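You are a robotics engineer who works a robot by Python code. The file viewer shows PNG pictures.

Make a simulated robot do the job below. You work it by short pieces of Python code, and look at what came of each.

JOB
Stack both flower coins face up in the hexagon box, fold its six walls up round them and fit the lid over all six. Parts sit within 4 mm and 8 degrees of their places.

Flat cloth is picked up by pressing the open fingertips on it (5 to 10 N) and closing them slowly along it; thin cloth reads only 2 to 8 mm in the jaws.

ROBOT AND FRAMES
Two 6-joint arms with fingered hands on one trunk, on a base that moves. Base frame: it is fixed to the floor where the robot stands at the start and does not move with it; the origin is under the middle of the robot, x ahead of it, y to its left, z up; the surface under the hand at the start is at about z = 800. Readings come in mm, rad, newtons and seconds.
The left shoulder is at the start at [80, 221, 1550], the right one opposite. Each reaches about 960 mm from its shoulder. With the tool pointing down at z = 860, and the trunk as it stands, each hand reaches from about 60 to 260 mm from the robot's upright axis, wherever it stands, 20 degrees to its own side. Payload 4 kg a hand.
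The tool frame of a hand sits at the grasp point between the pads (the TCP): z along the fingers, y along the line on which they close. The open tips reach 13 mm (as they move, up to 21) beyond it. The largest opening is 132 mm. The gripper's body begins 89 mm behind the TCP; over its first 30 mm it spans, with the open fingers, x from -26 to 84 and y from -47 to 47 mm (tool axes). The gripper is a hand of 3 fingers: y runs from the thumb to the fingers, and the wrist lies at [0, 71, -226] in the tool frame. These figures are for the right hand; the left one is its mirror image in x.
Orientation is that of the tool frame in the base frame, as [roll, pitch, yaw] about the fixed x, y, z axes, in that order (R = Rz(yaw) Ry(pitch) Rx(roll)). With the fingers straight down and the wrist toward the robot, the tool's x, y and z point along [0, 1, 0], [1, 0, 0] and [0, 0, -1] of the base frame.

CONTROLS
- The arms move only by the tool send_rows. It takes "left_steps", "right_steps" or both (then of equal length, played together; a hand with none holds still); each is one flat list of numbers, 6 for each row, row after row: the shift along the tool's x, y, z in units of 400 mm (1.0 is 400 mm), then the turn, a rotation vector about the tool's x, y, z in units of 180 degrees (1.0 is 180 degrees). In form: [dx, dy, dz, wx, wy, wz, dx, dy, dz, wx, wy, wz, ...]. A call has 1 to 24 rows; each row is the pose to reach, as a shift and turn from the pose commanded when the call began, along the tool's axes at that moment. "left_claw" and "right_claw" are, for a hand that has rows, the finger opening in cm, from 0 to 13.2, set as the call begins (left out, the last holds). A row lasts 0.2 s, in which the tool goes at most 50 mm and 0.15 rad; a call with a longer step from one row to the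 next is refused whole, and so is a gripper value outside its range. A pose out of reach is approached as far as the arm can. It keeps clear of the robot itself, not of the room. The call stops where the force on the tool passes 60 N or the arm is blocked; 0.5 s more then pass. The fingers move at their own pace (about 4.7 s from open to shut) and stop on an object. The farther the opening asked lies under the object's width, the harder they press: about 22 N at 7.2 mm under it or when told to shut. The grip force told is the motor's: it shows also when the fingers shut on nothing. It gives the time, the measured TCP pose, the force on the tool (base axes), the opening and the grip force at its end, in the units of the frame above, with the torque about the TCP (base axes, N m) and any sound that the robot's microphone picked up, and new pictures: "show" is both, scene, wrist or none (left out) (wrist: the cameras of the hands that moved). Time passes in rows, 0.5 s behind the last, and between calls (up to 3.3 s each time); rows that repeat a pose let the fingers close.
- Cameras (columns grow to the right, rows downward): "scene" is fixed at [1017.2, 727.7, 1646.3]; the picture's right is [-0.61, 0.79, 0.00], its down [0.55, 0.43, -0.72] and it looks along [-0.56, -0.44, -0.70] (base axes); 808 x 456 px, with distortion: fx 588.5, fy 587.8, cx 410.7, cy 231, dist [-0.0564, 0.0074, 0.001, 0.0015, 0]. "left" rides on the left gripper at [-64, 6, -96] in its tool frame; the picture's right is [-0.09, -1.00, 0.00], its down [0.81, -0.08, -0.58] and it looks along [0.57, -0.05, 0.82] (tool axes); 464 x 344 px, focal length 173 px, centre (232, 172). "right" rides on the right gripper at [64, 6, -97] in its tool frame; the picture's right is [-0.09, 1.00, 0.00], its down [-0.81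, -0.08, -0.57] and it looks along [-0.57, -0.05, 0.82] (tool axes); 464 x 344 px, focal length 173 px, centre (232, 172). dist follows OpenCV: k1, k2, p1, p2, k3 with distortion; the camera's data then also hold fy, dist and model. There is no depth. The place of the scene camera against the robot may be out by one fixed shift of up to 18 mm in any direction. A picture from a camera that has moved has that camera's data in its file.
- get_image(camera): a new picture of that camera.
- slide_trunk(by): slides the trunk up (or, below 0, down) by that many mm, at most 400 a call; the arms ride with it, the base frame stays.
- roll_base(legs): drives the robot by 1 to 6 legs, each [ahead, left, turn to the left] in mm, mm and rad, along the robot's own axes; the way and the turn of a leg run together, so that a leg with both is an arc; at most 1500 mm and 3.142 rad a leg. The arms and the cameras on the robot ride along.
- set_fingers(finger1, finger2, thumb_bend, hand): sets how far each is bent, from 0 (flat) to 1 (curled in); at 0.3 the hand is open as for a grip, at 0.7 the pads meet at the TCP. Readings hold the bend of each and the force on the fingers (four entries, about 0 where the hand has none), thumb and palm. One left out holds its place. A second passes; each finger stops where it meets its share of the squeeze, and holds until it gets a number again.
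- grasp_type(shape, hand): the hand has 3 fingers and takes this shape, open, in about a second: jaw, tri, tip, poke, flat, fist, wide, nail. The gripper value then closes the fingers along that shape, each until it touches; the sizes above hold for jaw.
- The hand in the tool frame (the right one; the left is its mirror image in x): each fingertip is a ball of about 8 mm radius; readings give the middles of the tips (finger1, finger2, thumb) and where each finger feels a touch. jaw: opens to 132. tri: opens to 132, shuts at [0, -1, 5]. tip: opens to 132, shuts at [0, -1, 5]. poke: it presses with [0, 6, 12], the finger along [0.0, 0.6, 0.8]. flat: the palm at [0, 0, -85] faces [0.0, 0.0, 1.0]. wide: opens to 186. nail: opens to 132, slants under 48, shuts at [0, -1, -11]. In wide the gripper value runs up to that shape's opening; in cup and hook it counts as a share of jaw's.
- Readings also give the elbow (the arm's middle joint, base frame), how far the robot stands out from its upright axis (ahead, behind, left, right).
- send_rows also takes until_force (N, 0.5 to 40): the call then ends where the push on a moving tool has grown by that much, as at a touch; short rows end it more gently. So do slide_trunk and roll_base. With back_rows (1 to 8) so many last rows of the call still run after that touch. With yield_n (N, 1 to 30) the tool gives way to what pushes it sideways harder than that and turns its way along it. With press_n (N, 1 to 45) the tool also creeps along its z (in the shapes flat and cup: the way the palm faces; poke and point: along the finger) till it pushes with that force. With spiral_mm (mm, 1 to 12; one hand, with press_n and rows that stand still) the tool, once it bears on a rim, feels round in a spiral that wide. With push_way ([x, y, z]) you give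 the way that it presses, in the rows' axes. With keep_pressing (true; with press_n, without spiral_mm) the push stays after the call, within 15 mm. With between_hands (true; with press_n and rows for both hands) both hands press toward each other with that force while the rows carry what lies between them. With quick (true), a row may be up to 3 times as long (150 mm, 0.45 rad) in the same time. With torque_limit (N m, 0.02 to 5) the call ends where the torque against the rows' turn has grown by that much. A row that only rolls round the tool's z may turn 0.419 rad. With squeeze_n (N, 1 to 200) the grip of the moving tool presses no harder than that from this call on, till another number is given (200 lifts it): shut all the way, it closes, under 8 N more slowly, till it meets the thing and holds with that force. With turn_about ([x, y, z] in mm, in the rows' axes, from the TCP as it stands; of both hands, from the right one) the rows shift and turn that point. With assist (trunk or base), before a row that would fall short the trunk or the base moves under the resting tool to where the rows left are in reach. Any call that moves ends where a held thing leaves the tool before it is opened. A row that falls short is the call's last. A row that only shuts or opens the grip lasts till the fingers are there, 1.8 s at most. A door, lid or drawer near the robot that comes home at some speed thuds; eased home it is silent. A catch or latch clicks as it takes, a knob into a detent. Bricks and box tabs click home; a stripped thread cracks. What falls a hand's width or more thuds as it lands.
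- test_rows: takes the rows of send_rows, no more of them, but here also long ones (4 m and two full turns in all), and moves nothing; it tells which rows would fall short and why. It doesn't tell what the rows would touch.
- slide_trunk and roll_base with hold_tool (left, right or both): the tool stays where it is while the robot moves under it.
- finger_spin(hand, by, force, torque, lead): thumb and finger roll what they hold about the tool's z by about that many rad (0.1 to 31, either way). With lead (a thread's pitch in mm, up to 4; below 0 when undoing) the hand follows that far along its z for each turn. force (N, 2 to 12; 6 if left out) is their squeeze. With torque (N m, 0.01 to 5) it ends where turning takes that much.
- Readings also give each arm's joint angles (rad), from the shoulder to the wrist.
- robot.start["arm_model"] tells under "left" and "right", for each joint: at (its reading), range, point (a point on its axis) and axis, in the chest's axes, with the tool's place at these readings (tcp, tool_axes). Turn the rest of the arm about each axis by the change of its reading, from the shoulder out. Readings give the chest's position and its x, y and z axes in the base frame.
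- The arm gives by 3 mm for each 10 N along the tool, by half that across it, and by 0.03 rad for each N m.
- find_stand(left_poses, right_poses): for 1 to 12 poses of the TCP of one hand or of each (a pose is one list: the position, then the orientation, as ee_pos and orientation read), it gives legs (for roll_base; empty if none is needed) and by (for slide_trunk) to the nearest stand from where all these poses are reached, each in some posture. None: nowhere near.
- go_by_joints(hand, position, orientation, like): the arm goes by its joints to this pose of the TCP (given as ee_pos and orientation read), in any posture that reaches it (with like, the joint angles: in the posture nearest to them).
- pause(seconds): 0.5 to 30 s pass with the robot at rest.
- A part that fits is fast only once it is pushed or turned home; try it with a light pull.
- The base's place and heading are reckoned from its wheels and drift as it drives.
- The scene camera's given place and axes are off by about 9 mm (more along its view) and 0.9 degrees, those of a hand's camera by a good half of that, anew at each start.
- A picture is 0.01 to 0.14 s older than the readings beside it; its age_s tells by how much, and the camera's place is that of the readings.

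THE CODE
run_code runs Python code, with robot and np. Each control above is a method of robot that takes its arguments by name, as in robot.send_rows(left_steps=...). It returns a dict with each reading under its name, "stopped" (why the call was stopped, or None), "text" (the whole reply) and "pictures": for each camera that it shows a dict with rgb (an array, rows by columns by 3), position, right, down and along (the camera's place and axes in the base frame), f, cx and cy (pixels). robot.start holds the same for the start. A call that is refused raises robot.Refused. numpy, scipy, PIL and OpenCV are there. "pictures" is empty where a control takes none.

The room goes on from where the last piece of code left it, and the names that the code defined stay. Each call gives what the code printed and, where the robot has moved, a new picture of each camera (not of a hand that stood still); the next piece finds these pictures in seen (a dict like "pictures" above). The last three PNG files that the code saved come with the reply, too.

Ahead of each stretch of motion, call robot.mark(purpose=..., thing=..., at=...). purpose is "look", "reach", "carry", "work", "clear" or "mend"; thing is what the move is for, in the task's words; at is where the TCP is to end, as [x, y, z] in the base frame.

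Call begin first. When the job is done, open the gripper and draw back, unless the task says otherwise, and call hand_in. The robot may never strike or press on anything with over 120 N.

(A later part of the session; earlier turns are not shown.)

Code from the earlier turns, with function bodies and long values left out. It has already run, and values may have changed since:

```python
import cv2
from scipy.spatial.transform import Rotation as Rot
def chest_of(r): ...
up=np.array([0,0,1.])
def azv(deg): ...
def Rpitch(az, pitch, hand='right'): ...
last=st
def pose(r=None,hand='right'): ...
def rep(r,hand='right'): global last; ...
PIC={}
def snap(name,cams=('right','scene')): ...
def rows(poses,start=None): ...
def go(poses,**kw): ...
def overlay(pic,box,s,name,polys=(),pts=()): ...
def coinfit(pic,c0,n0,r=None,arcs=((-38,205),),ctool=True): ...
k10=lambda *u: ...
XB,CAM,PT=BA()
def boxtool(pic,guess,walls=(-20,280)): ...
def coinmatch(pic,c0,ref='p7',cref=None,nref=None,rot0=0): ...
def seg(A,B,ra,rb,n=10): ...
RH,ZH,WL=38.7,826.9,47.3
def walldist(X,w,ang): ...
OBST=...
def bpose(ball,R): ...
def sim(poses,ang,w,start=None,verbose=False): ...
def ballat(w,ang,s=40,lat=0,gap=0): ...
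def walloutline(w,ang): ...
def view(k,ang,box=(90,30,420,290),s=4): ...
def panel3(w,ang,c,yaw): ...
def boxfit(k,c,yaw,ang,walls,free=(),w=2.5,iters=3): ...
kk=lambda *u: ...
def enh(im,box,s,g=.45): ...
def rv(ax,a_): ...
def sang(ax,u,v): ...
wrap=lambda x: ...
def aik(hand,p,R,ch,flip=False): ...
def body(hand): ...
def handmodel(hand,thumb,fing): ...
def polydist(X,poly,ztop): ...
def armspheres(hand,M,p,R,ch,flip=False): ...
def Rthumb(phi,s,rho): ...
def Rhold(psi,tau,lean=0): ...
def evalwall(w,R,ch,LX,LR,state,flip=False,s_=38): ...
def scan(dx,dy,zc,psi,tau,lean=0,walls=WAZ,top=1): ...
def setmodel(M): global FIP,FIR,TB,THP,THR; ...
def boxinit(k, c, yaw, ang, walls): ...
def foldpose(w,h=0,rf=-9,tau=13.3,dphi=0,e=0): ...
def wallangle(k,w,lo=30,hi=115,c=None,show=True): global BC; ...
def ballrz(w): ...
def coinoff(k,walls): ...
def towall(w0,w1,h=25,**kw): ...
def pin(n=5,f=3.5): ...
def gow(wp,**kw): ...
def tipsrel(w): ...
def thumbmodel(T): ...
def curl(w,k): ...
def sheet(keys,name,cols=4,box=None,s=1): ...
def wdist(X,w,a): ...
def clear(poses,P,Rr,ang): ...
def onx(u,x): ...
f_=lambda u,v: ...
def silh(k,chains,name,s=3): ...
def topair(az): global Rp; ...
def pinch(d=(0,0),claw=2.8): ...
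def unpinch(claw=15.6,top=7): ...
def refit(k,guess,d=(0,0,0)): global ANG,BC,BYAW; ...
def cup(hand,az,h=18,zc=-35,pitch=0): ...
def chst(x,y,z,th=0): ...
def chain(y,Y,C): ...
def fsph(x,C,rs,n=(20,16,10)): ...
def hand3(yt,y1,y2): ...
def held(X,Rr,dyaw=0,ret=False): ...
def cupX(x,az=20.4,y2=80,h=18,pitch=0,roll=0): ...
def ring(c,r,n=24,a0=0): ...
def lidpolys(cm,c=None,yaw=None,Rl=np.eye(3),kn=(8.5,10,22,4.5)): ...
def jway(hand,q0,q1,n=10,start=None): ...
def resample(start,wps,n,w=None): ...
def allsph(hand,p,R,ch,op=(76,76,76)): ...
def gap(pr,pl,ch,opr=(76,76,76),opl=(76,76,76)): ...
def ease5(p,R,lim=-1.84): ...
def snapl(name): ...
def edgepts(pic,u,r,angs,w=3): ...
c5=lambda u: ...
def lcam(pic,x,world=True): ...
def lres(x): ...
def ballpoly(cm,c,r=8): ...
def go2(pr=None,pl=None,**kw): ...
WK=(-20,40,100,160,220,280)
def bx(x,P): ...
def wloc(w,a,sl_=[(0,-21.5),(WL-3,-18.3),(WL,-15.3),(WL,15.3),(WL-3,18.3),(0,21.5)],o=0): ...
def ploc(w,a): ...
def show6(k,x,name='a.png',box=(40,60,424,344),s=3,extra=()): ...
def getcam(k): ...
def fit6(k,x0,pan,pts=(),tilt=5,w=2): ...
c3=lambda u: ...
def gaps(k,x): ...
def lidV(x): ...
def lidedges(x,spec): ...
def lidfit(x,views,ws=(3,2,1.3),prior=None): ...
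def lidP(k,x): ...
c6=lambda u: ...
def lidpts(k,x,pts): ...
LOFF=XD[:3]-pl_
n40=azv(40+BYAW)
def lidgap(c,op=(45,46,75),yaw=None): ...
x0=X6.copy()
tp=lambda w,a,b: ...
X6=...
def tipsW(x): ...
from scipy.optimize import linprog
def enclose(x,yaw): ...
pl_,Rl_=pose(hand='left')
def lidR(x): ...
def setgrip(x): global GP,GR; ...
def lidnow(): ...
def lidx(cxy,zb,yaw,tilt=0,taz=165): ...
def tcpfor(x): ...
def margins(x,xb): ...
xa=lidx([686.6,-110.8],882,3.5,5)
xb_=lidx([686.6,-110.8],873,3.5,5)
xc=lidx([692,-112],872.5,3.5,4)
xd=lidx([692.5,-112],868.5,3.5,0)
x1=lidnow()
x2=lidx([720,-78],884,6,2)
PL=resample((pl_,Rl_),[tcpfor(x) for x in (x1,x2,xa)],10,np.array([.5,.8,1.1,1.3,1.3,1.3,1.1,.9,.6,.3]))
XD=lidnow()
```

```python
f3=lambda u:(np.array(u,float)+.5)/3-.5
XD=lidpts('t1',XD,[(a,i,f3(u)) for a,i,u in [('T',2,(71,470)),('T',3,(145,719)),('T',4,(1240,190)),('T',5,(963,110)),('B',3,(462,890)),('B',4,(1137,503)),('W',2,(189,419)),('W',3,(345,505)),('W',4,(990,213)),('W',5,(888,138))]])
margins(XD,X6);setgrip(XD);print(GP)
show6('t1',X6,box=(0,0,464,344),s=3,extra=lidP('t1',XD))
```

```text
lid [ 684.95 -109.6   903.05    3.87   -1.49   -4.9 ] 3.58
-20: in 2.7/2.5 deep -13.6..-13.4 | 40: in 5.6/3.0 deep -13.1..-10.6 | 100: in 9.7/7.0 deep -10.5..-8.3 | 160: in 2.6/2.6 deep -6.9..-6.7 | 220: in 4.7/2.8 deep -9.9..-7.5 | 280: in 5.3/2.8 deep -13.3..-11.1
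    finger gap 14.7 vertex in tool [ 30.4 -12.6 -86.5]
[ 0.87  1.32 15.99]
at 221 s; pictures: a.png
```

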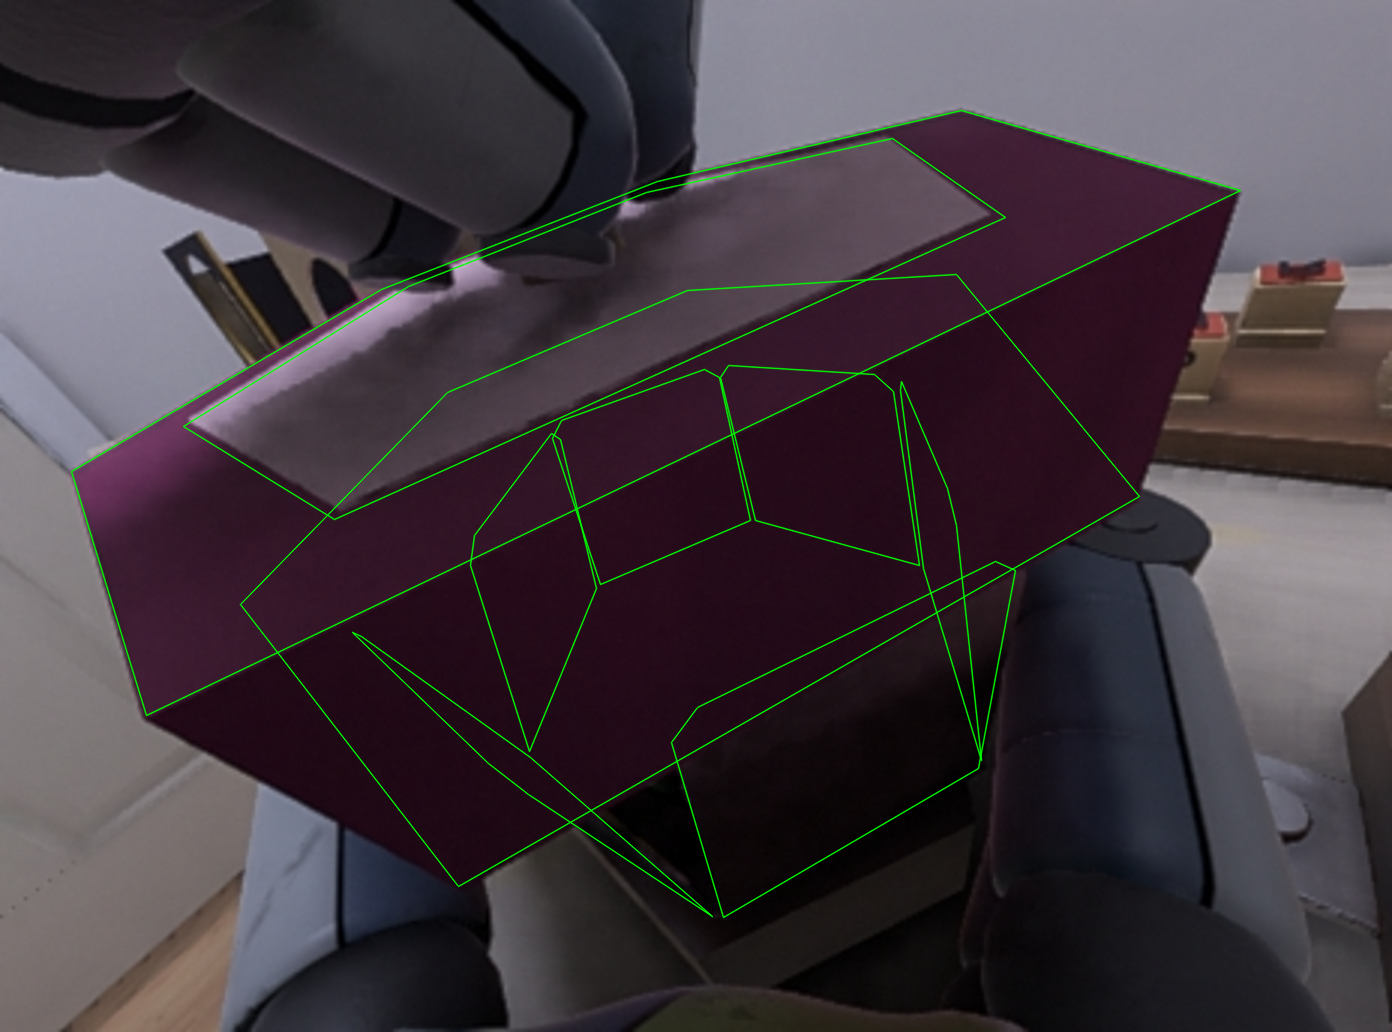

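```python
xb_=lidx([686.0,-110.2],873,3.6,5);margins(xb_,X6)
PL=resample(pose(hand='left'),[tcpfor(xb_)],4)
go2(None,PL,until_force=1.5)
def lidlook(k):
    global XD
    snap(k);snapl(k);XD=lidnow();print(XD.round(2));margins(XD,X6);print('right',last['right_finger forces'],last['right_ft_force'],last['right_fingertips'])
    for n in (k,): PIC[n+'g']=dict(PIC[n],rgb=np.clip((PIC[n]['rgb']/255.)**.55*255,0,255).astype(np.uint8))
    overlay(PIC[k+'g'],(0,0,464,344),3,'a.png',lidP(k,XD)[:2]);overlay(PIC[k+'_s'],(110,190,230,300),8,'b.png')
lidlook('t2')
```

```text
-20: in 1.2/1.0 deep -2.8..-2.7 | 40: in 4.2/1.6 deep -2.4..-0.1 | 100: in 8.8/6.1 deep 0.0..2.2 | 160: in 4.2/4.2 deep 3.7..3.8 | 220: in 4.5/2.1 deep 0.8..3.2 | 280: in 3.7/1.2 deep -2.5..-0.3
    finger gap 4.2 vertex in tool [ 19.7 -11.7 -87.1]
load 0.07
t 222.3 stopped None | p [ 683.8 -109.9  909.7] z [ 0.08 -0.   -1.  ] y [-0.98  0.2  -0.08] | F [0.5, -0.1, 0.1] T [0.0, -0.02, -0.01] | open 10.7 grip 6.3
   q [-0.78, 0.771, 0.0, 1.063, -0.435, -1.187, -2.541] tips [[-12.3, 10.8, 5.3], [12.4, 11.0, 4.5], [0.5, -13.8, 2.8]] ff [2.4, 2.6, 0.1, 0.0, 5.0, 0.0] bend [0.69, 0.68, 0.66] chest [72.2, 128.6, 1320.8]
   extra {'left_touch': [[-7.3, 6.4, 5.3], [7.5, 6.5, 5.2], [1.0, -8.0, 4.0]], 'right_touch': [[10.1, 40.3, -14.5], None, [0.2, -28.0, -2.4]], "left joints allow a turn about the tool's z of": [0.349, -1.047]}
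[ 683.56 -110.53  893.65    3.4    -1.26   -5.3 ]
-20: in 1.0/0.8 deep -4.5..-4.4 | 40: in 4.0/1.5 deep -4.2..-1.7 | 100: in 7.9/5.2 deep -1.5..1.0 | 160: in 4.5/4.5 deep 2.6..2.7 | 220: in 5.1/2.7 deep -0.4..2.1 | 280: in 3.4/0.9 deep -4.1..-1.7
    finger gap 5.3 vertex in tool [ 20.7 -11.5 -87.8]
right [3.7, 0.0, 0.0, 0.0, 3.8, 0.1] [-0.6, 0.3, 0.3] [[11.8, 32.7, 4.4], [-12.4, 74.7, 4.1], [-0.6, -33.0, 4.6]]
at 222 s; pictures: scene, left, a.png, b.png
```

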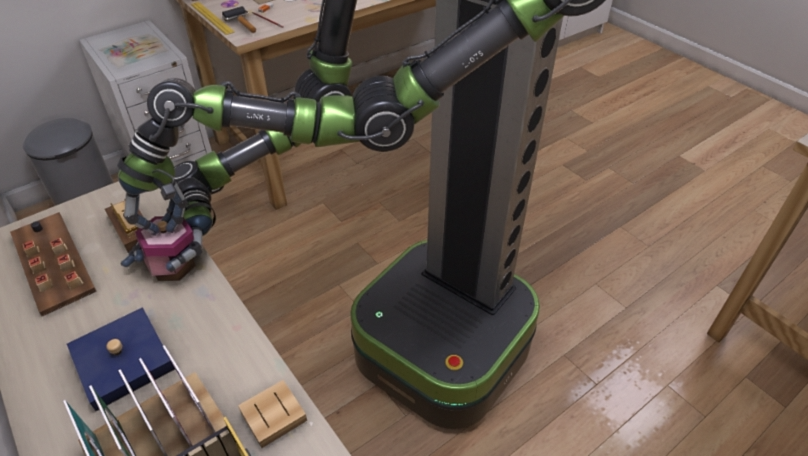

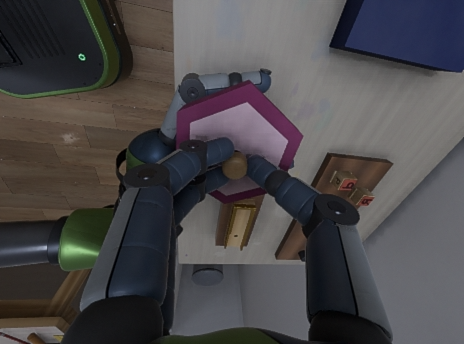

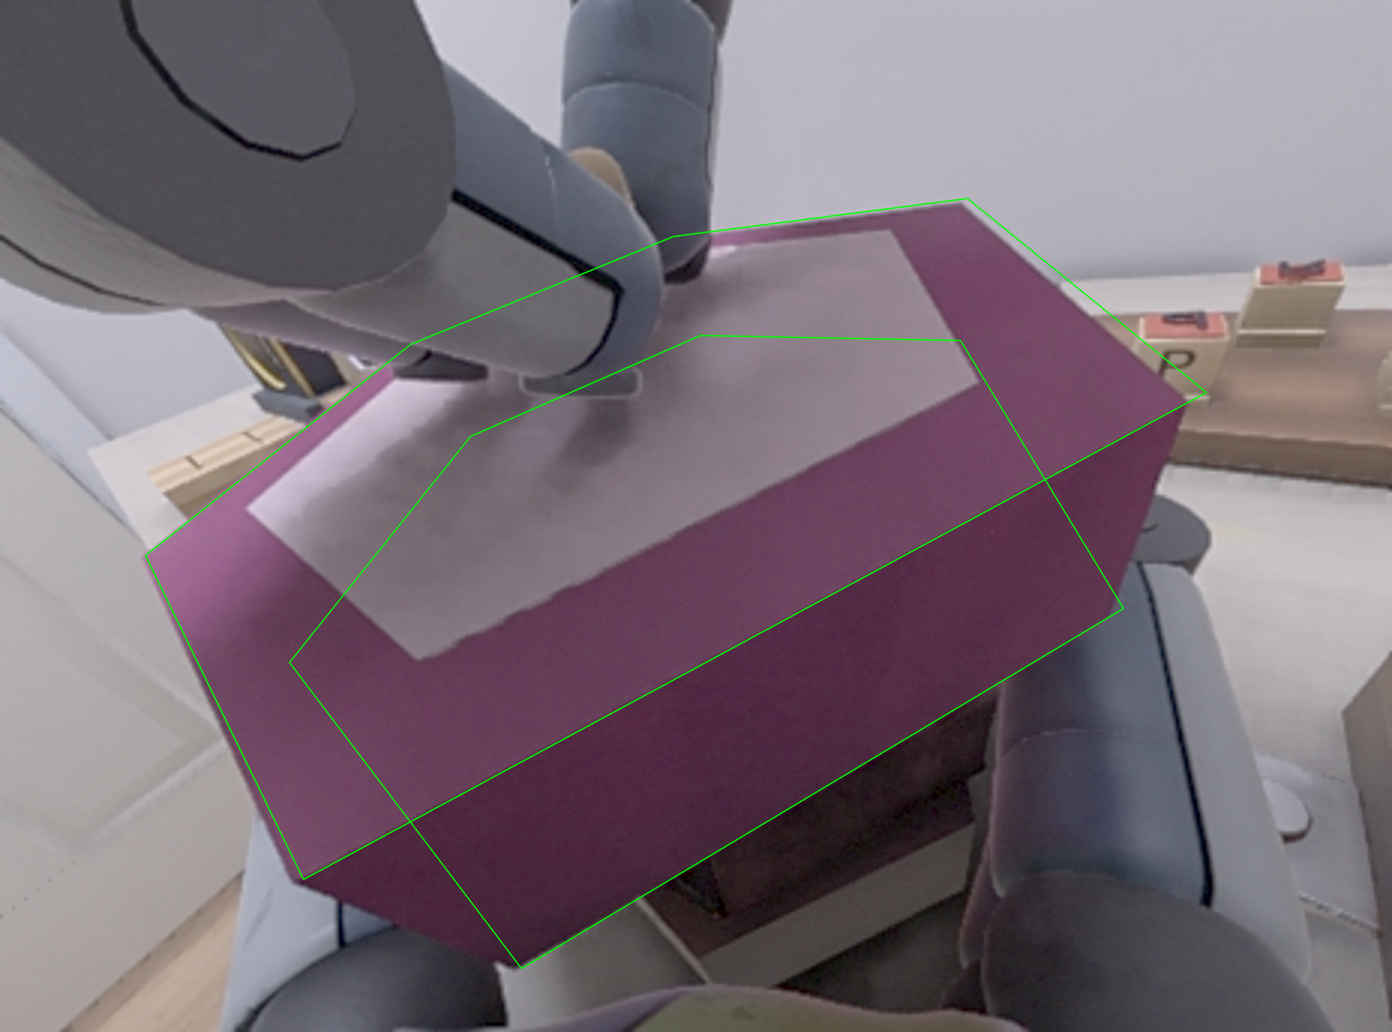

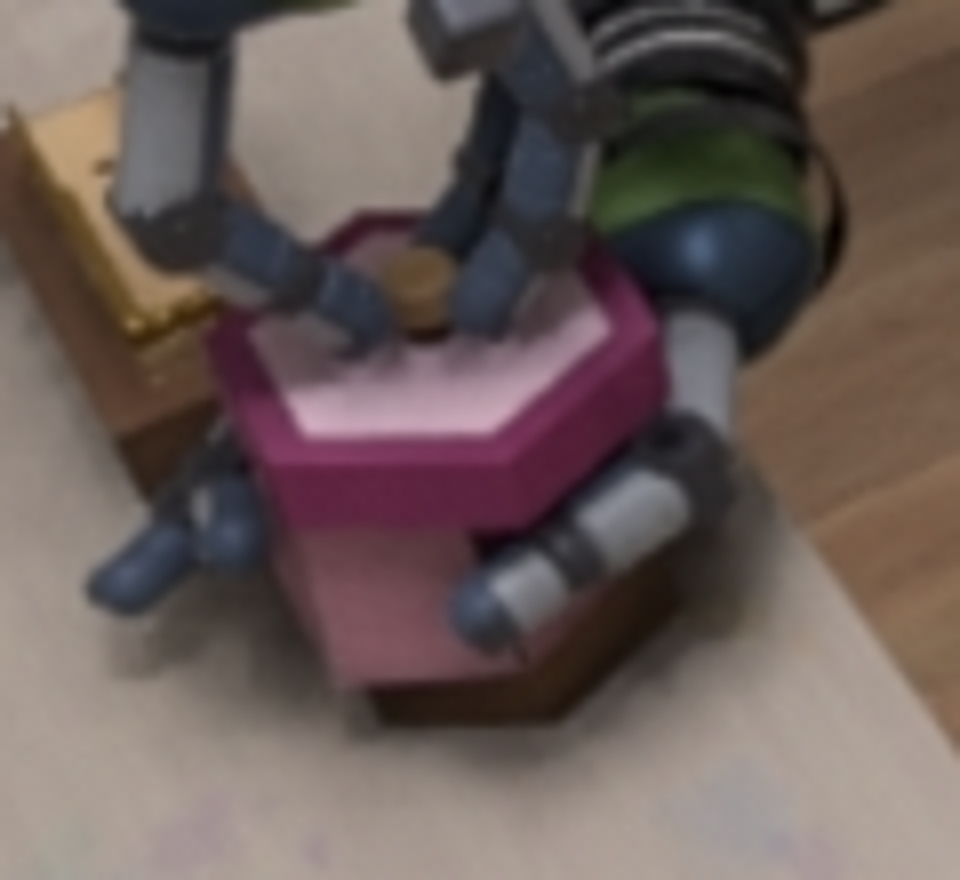

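```python
xc=lidx([690,-111.5],872,3.5,4);xd=lidx([693.5,-112],867.8,3.5,0)
PL=resample(pose(hand='left'),[tcpfor(xc),tcpfor(xd)],7)
robot.mark(purpose='work',thing='the lid',at=[float(v) for v in tcpfor(xd)[0]])
go2(None,PL,until_force=2)
lidlook('t3')
```

```text
load 0.11
t 224.2 stopped None | p [ 696.  -111.7  901.1] z [-0.01  0.02 -1.  ] y [-0.98  0.2   0.02] | F [-0.3, -0.2, -1.1] T [-0.04, 0.02, -0.01] | open 11.0 grip 6.0
   q [-0.752, 0.881, 0.0, 0.855, -0.379, -1.164, -2.552] tips [[-12.3, 10.8, 5.3], [12.4, 11.0, 4.5], [0.5, -13.8, 2.8]] ff [2.6, 2.7, 0.1, 0.0, 5.0, 0.0] bend [0.69, 0.68, 0.66] chest [72.4, 128.5, 1320.8]
   extra {'left_touch': [[-7.0, 6.1, 4.9], [7.0, 6.3, 5.1], [0.4, -8.3, 4.0]], 'right_touch': [[9.8, 40.2, -14.4], None, [-0.6, -27.3, -1.4]], "left joints allow a turn about the tool's z of": [0.349, -0.524]}
[ 694.31 -111.96  885.12    3.41    0.05   -0.12]
-20: in 9.6/9.2 deep 8.0..8.1 | 40: in 9.9/9.4 deep 8.1..8.2 | 100: in 12.3/10.8 deep 7.9..7.9 | 160: in -4.5/-4.5 deep 7.7..7.8 | 220: in 0.9/0.9 deep 8.2..8.3 | 280: in 9.0/8.7 deep 8.0..8.1
    finger gap 1.5 vertex in tool [ 16.8  -7.  -80. ]
right [3.7, 0.1, 0.0, 0.1, 3.8, 0.1] [0.3, 1.3, 0.5] [[11.8, 32.7, 4.4], [-12.4, 74.7, 4.1], [-0.6, -33.0, 4.6]]
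at 224 s; pictures: scene, left, a.png, b.png
```

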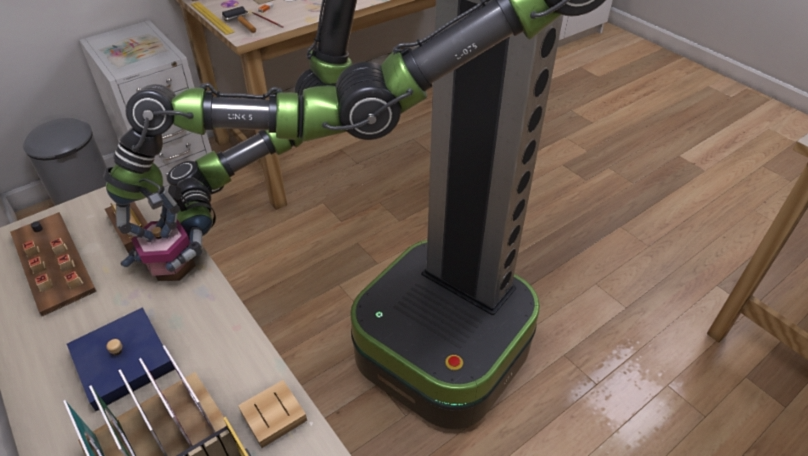

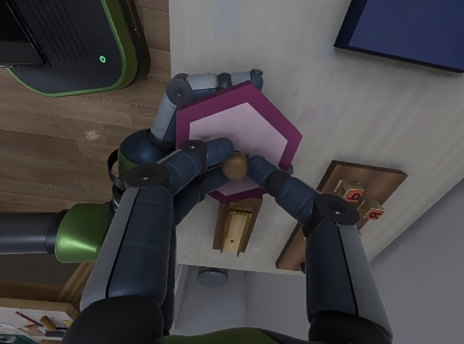

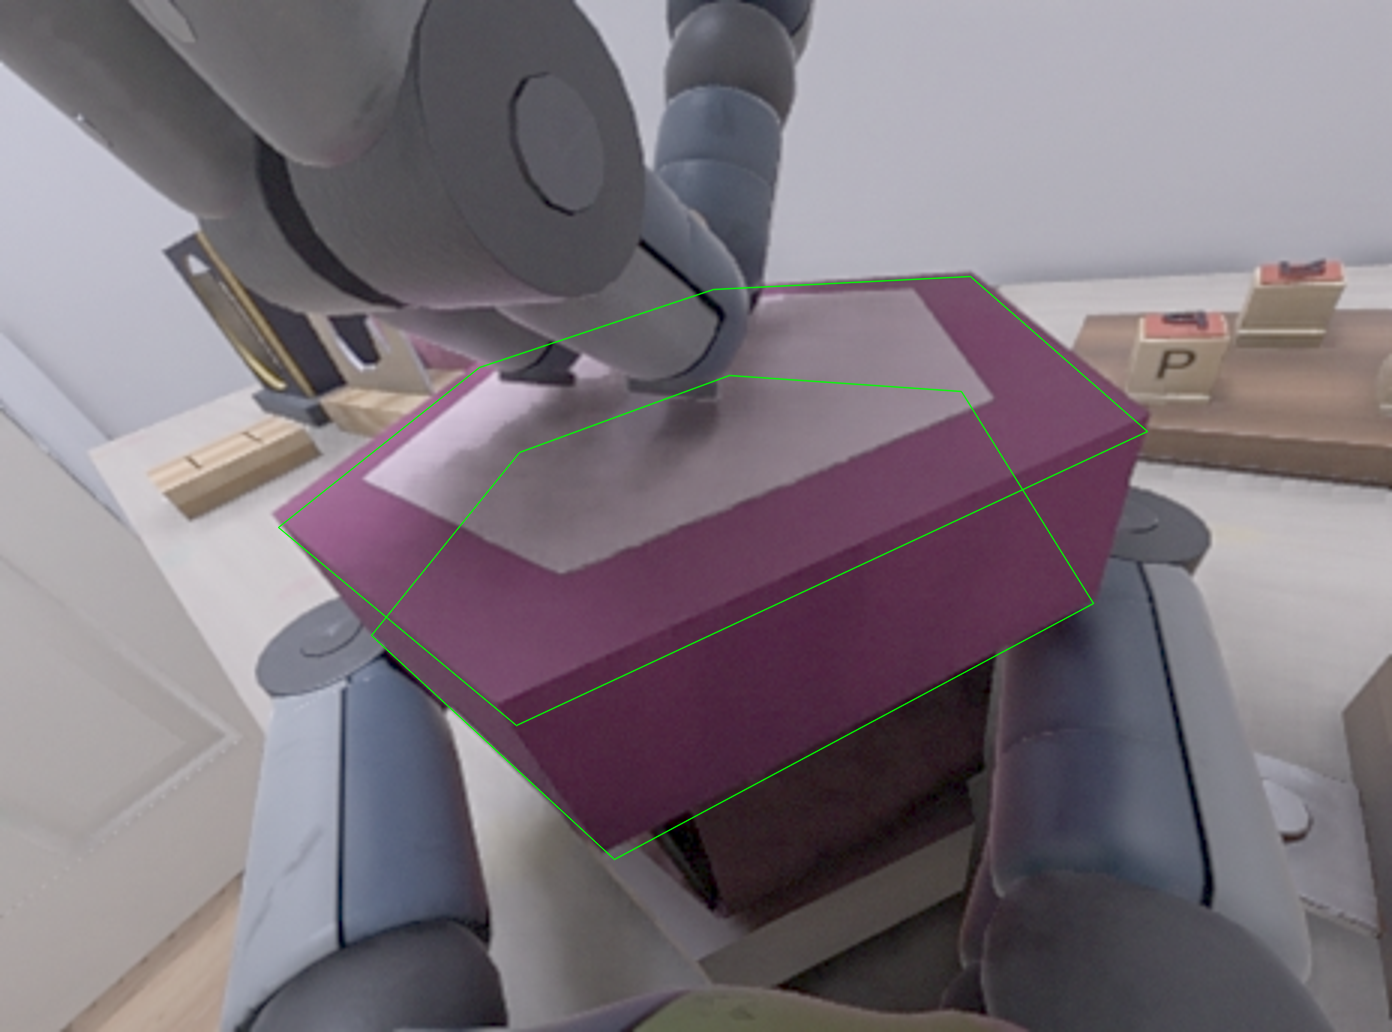

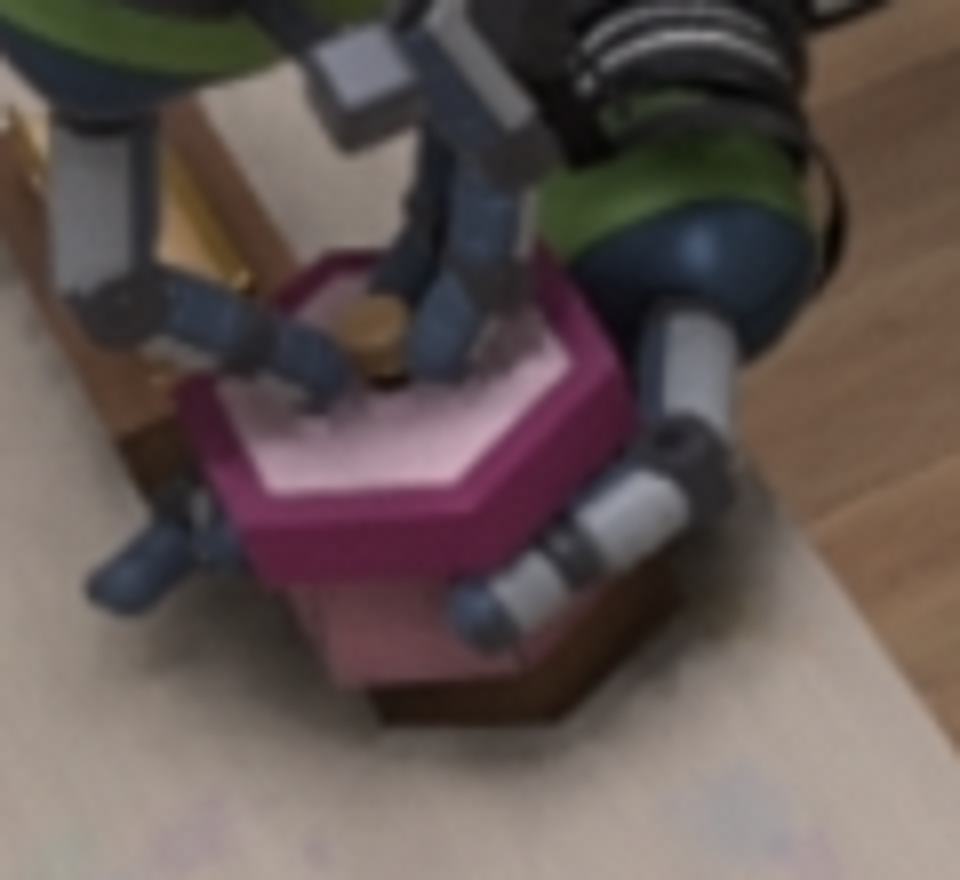

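```python
Rz_=Rot.from_euler('z',-3.3,degrees=True).as_matrix();c0=X6[:3].copy();c1=np.r_[689.4,-112.7,c0[2]]
mv=lambda pr:(c1+Rz_@(pr[0]-c0),Rz_@pr[1])
pr0=pose();robot.mark(purpose='mend',thing='the hexagon box, back to the middle of its stand',at=[float(v) for v in mv(pr0)[0]])
go2(resample(pr0,[mv(pr0)],4),resample(pose(hand='left'),[mv(pose(hand='left'))],4))
p,R=pose();Rr_=R@pr0[1].T;X6[:3]=p+Rr_@(X6[:3]-pr0[0]);X6[3]+=np.degrees(Rot.from_matrix(Rr_).as_rotvec()[2]);print(X6[:4])
lidlook('t4')
```

```text
load 0.13
load 0.13
t 225.4 stopped None | p [ 715.7 -100.3  848.9] z [ 0.95  0.31 -0.  ] y [ 0.31 -0.94 -0.12] | F [-0.4, 1.4, -0.2] T [0.0, 0.02, 0.0] | open 51.1 grip 3.5
   q [0.372, 0.101, 0.0, 1.26, 1.682, -1.412, -0.131] tips [[11.8, 32.7, 4.4], [-12.4, 74.7, 4.1], [-0.6, -33.0, 4.6]] ff [3.5, 0.0, 0.1, 0.0, 3.7, 0.0] bend [0.56, 0.29, 0.56] chest [72.3, 128.6, 1320.8]
   extra {'left_touch': [[-6.7, 7.3, 4.9], [7.4, 7.4, 5.3], [0.8, -7.9, 4.7]], 'right_touch': [[10.1, 40.3, -13.5], None, [0.3, -28.5, -2.3]], "left joints allow a turn about the tool's z of": [0.349, -0.698], "right joints allow a turn about the tool's z of": [1.571, -2.793]}
t 225.4 stopped None | p [ 690.4 -111.6  902. ] z [-0.02  0.02 -1.  ] y [-0.97  0.25  0.02] | F [0.0, 0.5, 0.1] T [0.0, -0.01, 0.0] | open 11.0 grip 5.3
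   q [-0.754, 0.86, 0.0, 0.895, -0.346, -1.168, -2.611] tips [[-12.3, 10.8, 5.3], [12.4, 11.0, 4.5], [0.5, -13.8, 2.8]] ff [2.3, 2.6, 0.1, 0.0, 5.0, 0.0] bend [0.69, 0.68, 0.66] chest [72.3, 128.6, 1320.8]
   extra {'left_touch': [[-6.7, 7.3, 4.9], [7.4, 7.4, 5.3], [0.8, -7.9, 4.7]], 'right_touch': [[10.1, 40.3, -13.5], None, [0.3, -28.5, -2.3]], "left joints allow a turn about the tool's z of": [0.349, -0.698], "right joints allow a turn about the tool's z of": [1.571, -2.793]}
[ 689.15 -111.26  828.7     0.36]
[ 688.62 -111.74  886.03    0.44    0.18    0.14]
-20: in 9.8/9.3 deep 8.3..8.4 | 40: in 9.8/9.3 deep 8.4..8.4 | 100: in 12.1/10.7 deep 7.9..8.1 | 160: in -4.6/-4.6 deep 7.6..7.7 | 220: in 1.0/1.0 deep 8.3..8.3 | 280: in 9.2/8.9 deep 8.2..8.4
    finger gap 1.4 vertex in tool [ 16.7  -6.9 -80.1]
right [3.5, 0.0, 0.1, 0.0, 3.7, 0.0] [-0.4, 1.4, -0.2] [[11.8, 32.7, 4.4], [-12.4, 74.7, 4.1], [-0.6, -33.0, 4.6]]
at 225 s; pictures: scene, right, left, a.png, b.png
```

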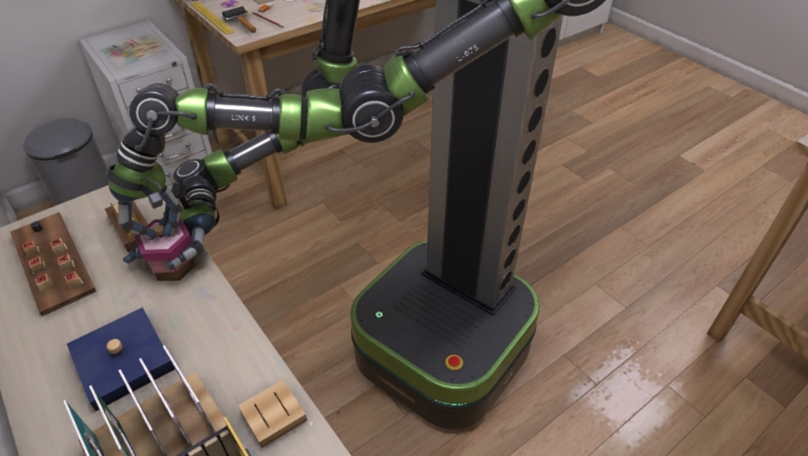

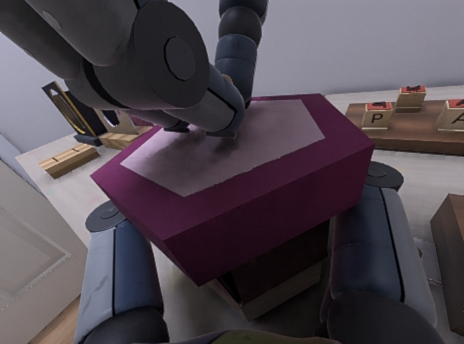

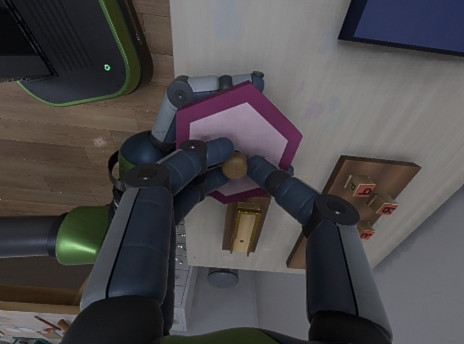

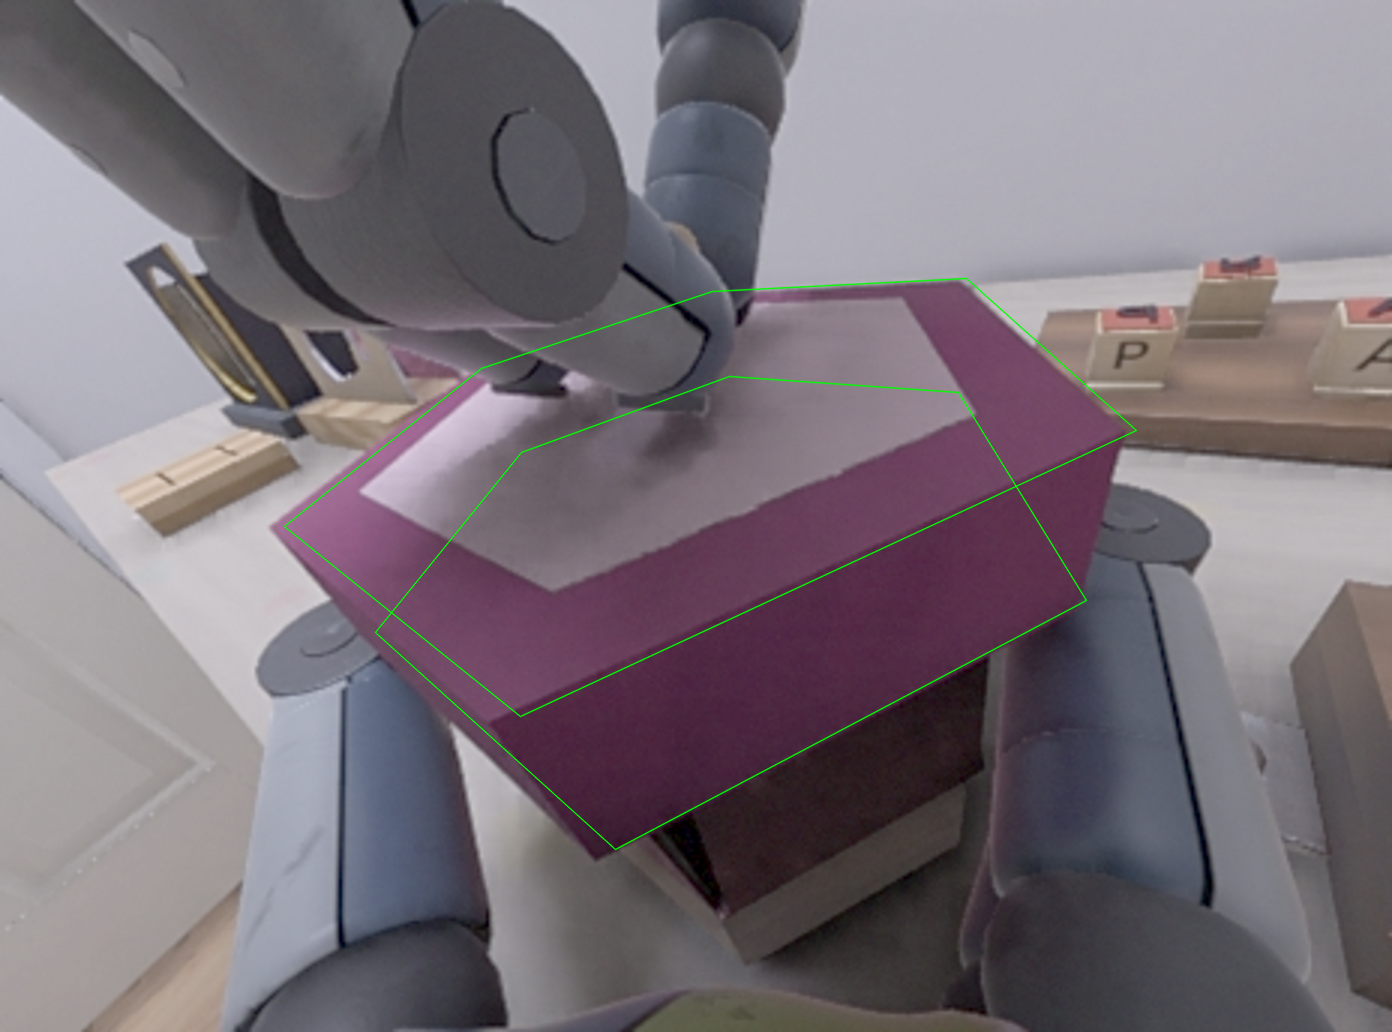

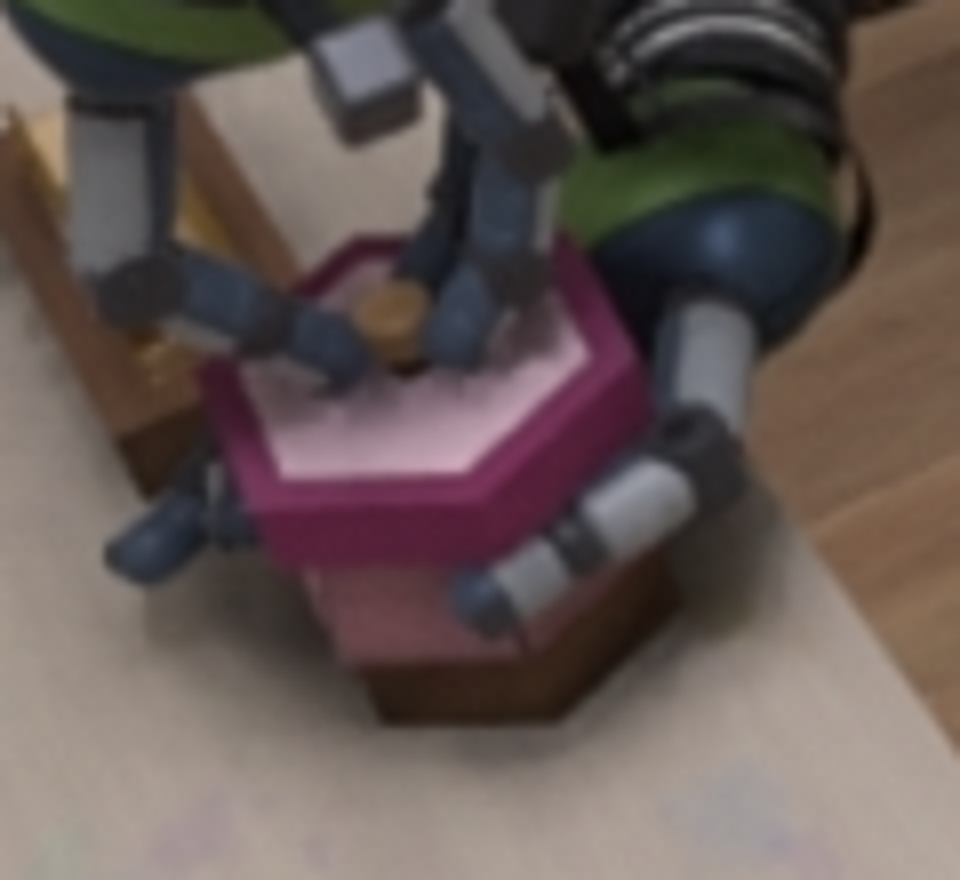

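```python
p,R=pose();robot.mark(purpose='clear',thing='the walls of the hexagon box',at=[float(v) for v in p-R[:,2]*110])
rep(robot.set_fingers(finger1=0.29,thumb_bend=0.29,hand='right'))
lidlook('t5')
```

```text
t 226.7 stopped None | p [ 715.6 -100.5  849. ] z [ 0.95  0.31 -0.  ] y [ 0.31 -0.94 -0.12] | F [0.0, -0.3, 0.2] T [0.03, 0.01, -0.01] | open 89.3 grip 0.0
   q [0.372, 0.101, 0.0, 1.26, 1.682, -1.412, -0.131] tips [[11.7, 51.7, 6.1], [-12.4, 74.7, 4.1], [-0.9, -52.4, 6.4]] ff [0.1, 0.1, 0.0, 0.0, 0.1, 0.1] bend [0.43, 0.29, 0.4] chest [72.3, 128.6, 1320.8]
   extra {'left_mean force': [0.1, 0.1, -0.27], 'left_touch': [[-7.4, 8.0, 5.1], [6.9, 7.3, 4.9], [-0.4, -8.4, 3.6]], 'right_mean force': [0.01, 0.1, 0.04]}
[ 688.64 -111.54  885.93    0.5     0.16    0.09]
-20: in 9.7/9.3 deep 8.4..8.5 | 40: in 9.9/9.4 deep 8.5..8.5 | 100: in 12.2/10.8 deep 8.0..8.2 | 160: in -4.6/-4.6 deep 7.8..7.9 | 220: in 0.8/0.8 deep 8.4..8.5 | 280: in 9.0/8.7 deep 8.3..8.5
    finger gap 3.0 vertex in tool [ 16.4  -7.1 -79.9]
right [0.1, 0.1, 0.0, 0.0, 0.1, 0.1] [0.0, -0.3, 0.2] [[11.7, 51.7, 6.1], [-12.4, 74.7, 4.1], [-0.9, -52.4, 6.4]]
at 227 s; pictures: scene, right, a.png, b.png
```

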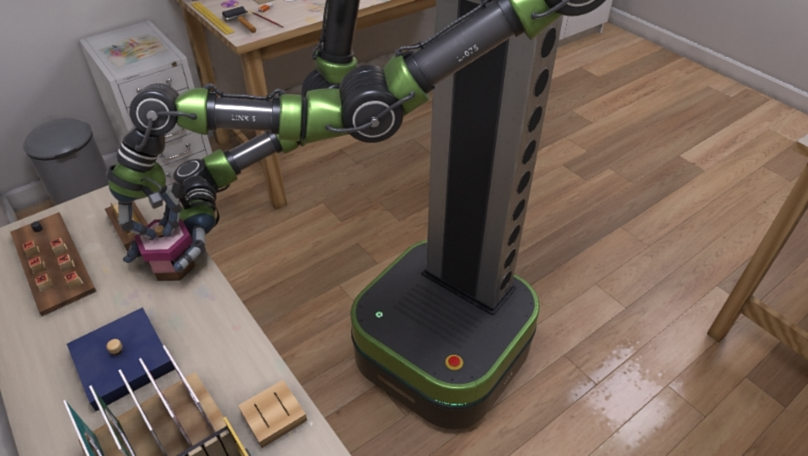

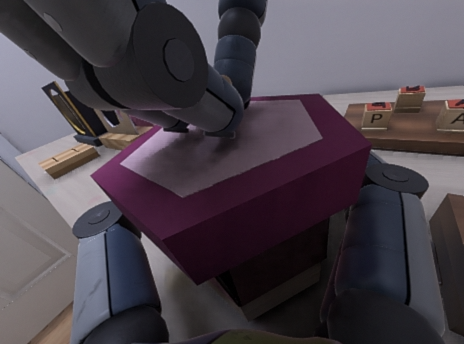

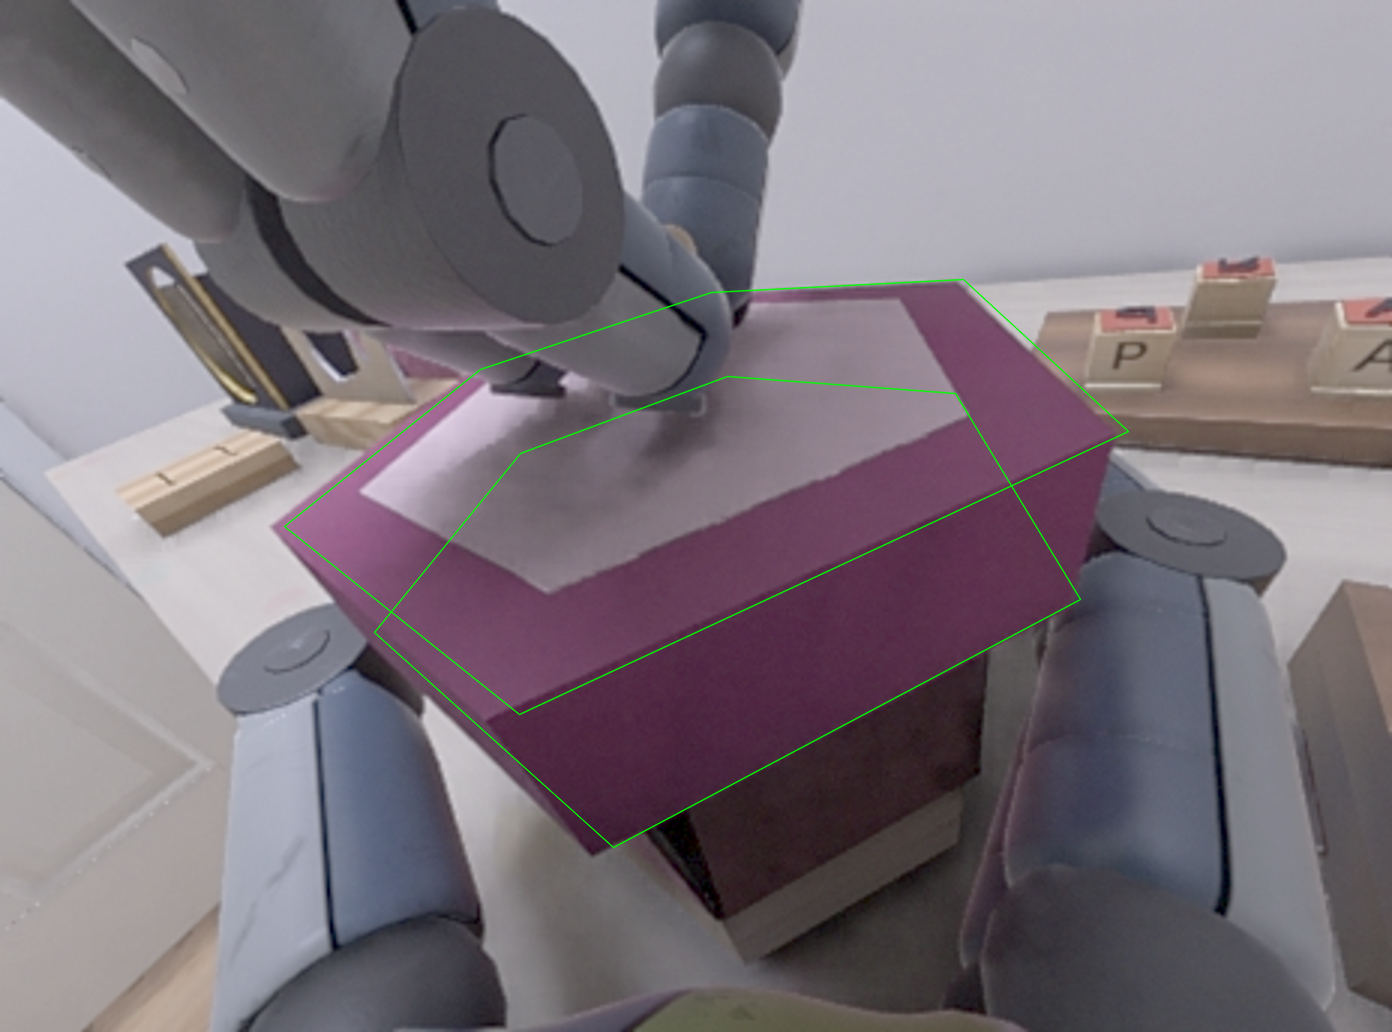

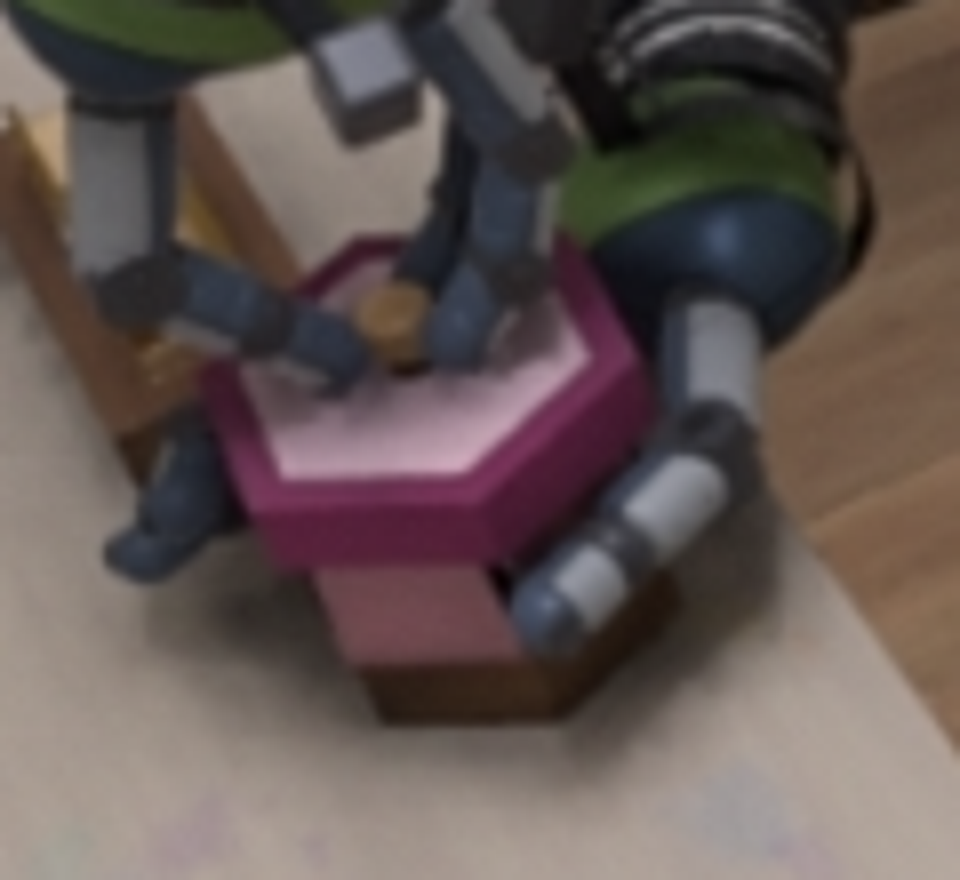

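```python
def obgap(X,Rr,name):
    poly,top=OBST[name];poly=np.array([np.array(q)[:2] for q in poly],np.float32)
    d=np.array([-cv2.pointPolygonTest(poly,(float(x[0]),float(x[1])),True) for x in X]);return (np.hypot(np.maximum(d,0),np.maximum(X[:,2]-top,0))-Rr).min()
p,R=pose();d_=azv(16)
rl=lambda az,r:Rpitch(az,0)@Rot.from_euler('z',r,degrees=True).as_matrix()
wp=[(p-d_*22+up*.5,rl(17,5)),(p-d_*55+up*5,rl(15,0)),(p-d_*125+up*10,rl(15,0))]
N=np.array([azv(w) for w in WK]);o=[]
for i,(a_,b_) in enumerate(resample((p,R),wp,30)):
    y=min(75,55+2*i);P,Rr=hand3(y,y,75);X=P@b_.T+a_;L=X-XD[:3]
    o.append([obgap(X,Rr,'block'),obgap(X,Rr,'blocktop'),(np.hypot(np.maximum((L@N.T).max(1)-44.3,0),np.maximum(-19.4-L[:,2],0))-Rr).min(),((L@N.T).max(1)-42-Rr).min()])
o=np.array(o);print(o.min(0).round(1),o.argmin(0),o[::4].round(1).T)
assert o.min()>2
go(resample((p,R),wp,10,np.array([.3,.5,.7,.9,1.1,1.3,1.5,1.5,1.2,.6])))
lidlook('t6');show6('t6',np.r_[X6[:2],827.3,X6[3],0,0,[87]*6],box=(140,40,340,230),s=6,extra=lidP('t6',XD)[:2])
```

```text
load 0.09
[ 9.5 15.4  3.7  0.1] [ 9 16  0  0] [[18.3 11.3  9.6 11.1 12.3 17.6 29.4 42.7]
 [30.4 25.4 20.3 17.2 15.4 20.  32.2 46.9]
 [ 3.7  9.9 16.1 20.6 23.5 30.6 46.4 62.2]
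 [ 0.1  8.5 16.8 22.8 25.8 32.9 48.7 64.5]]
Traceback (most recent call last):
  File "code129", line 12, in <module>
    assert o.min()>2
           ^^^^^^^^^
AssertionError
at 227 s; pictures: none, as the robot has not moved
```

```python
go(resample((p,R),wp,11,np.array([.05,.2,.45,.7,.9,1.1,1.3,1.5,1.5,1.2,.6])))
lidlook('t6');show6('t6',np.r_[X6[:2],827.3,X6[3],0,0,[87]*6],box=(140,40,340,230),s=6,extra=lidP('t6',XD)[:2])
```

```text
load 0.4
t 229.6 stopped None | p [ 595.9 -136.8  859.5] z [0.97 0.26 0.  ] y [ 0.26 -0.97  0.  ] | F [-0.7, 0.6, 0.4] T [0.02, -0.03, 0.02] | open 126.2 grip 0.0
   q [0.604, -0.19, 0.0, 1.62, 1.571, -1.566, -0.147] tips [[11.4, 67.0, 6.2], [-12.4, 74.7, 4.1], [-0.3, -72.3, 4.3]] ff [0.1, 0.1, 0.0, 0.0, 0.1, 0.1] bend [0.34, 0.29, 0.31] chest [71.8, 128.7, 1320.8]
   extra {'left_touch': [[-7.2, 6.9, 4.3], [6.8, 7.1, 5.1], [0.0, -7.7, 3.5]], "right joints allow a turn about the tool's z of": [1.92, -2.618]}
[ 688.64 -111.54  885.93    0.5     0.16    0.09]
-20: in 9.7/9.3 deep 8.4..8.5 | 40: in 9.9/9.4 deep 8.5..8.5 | 100: in 12.2/10.8 deep 8.0..8.2 | 160: in -4.6/-4.6 deep 7.8..7.9 | 220: in 0.8/0.8 deep 8.4..8.5 | 280: in 9.0/8.7 deep 8.3..8.5
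    finger gap 59.8 vertex in tool [ 7.  -4.5 45.1]
right [0.1, 0.1, 0.0, 0.0, 0.1, 0.1] [-0.7, 0.6, 0.4] [[11.4, 67.0, 6.2], [-12.4, 74.7, 4.1], [-0.3, -72.3, 4.3]]
at 230 s; pictures: scene, right, b.png, a.png
```

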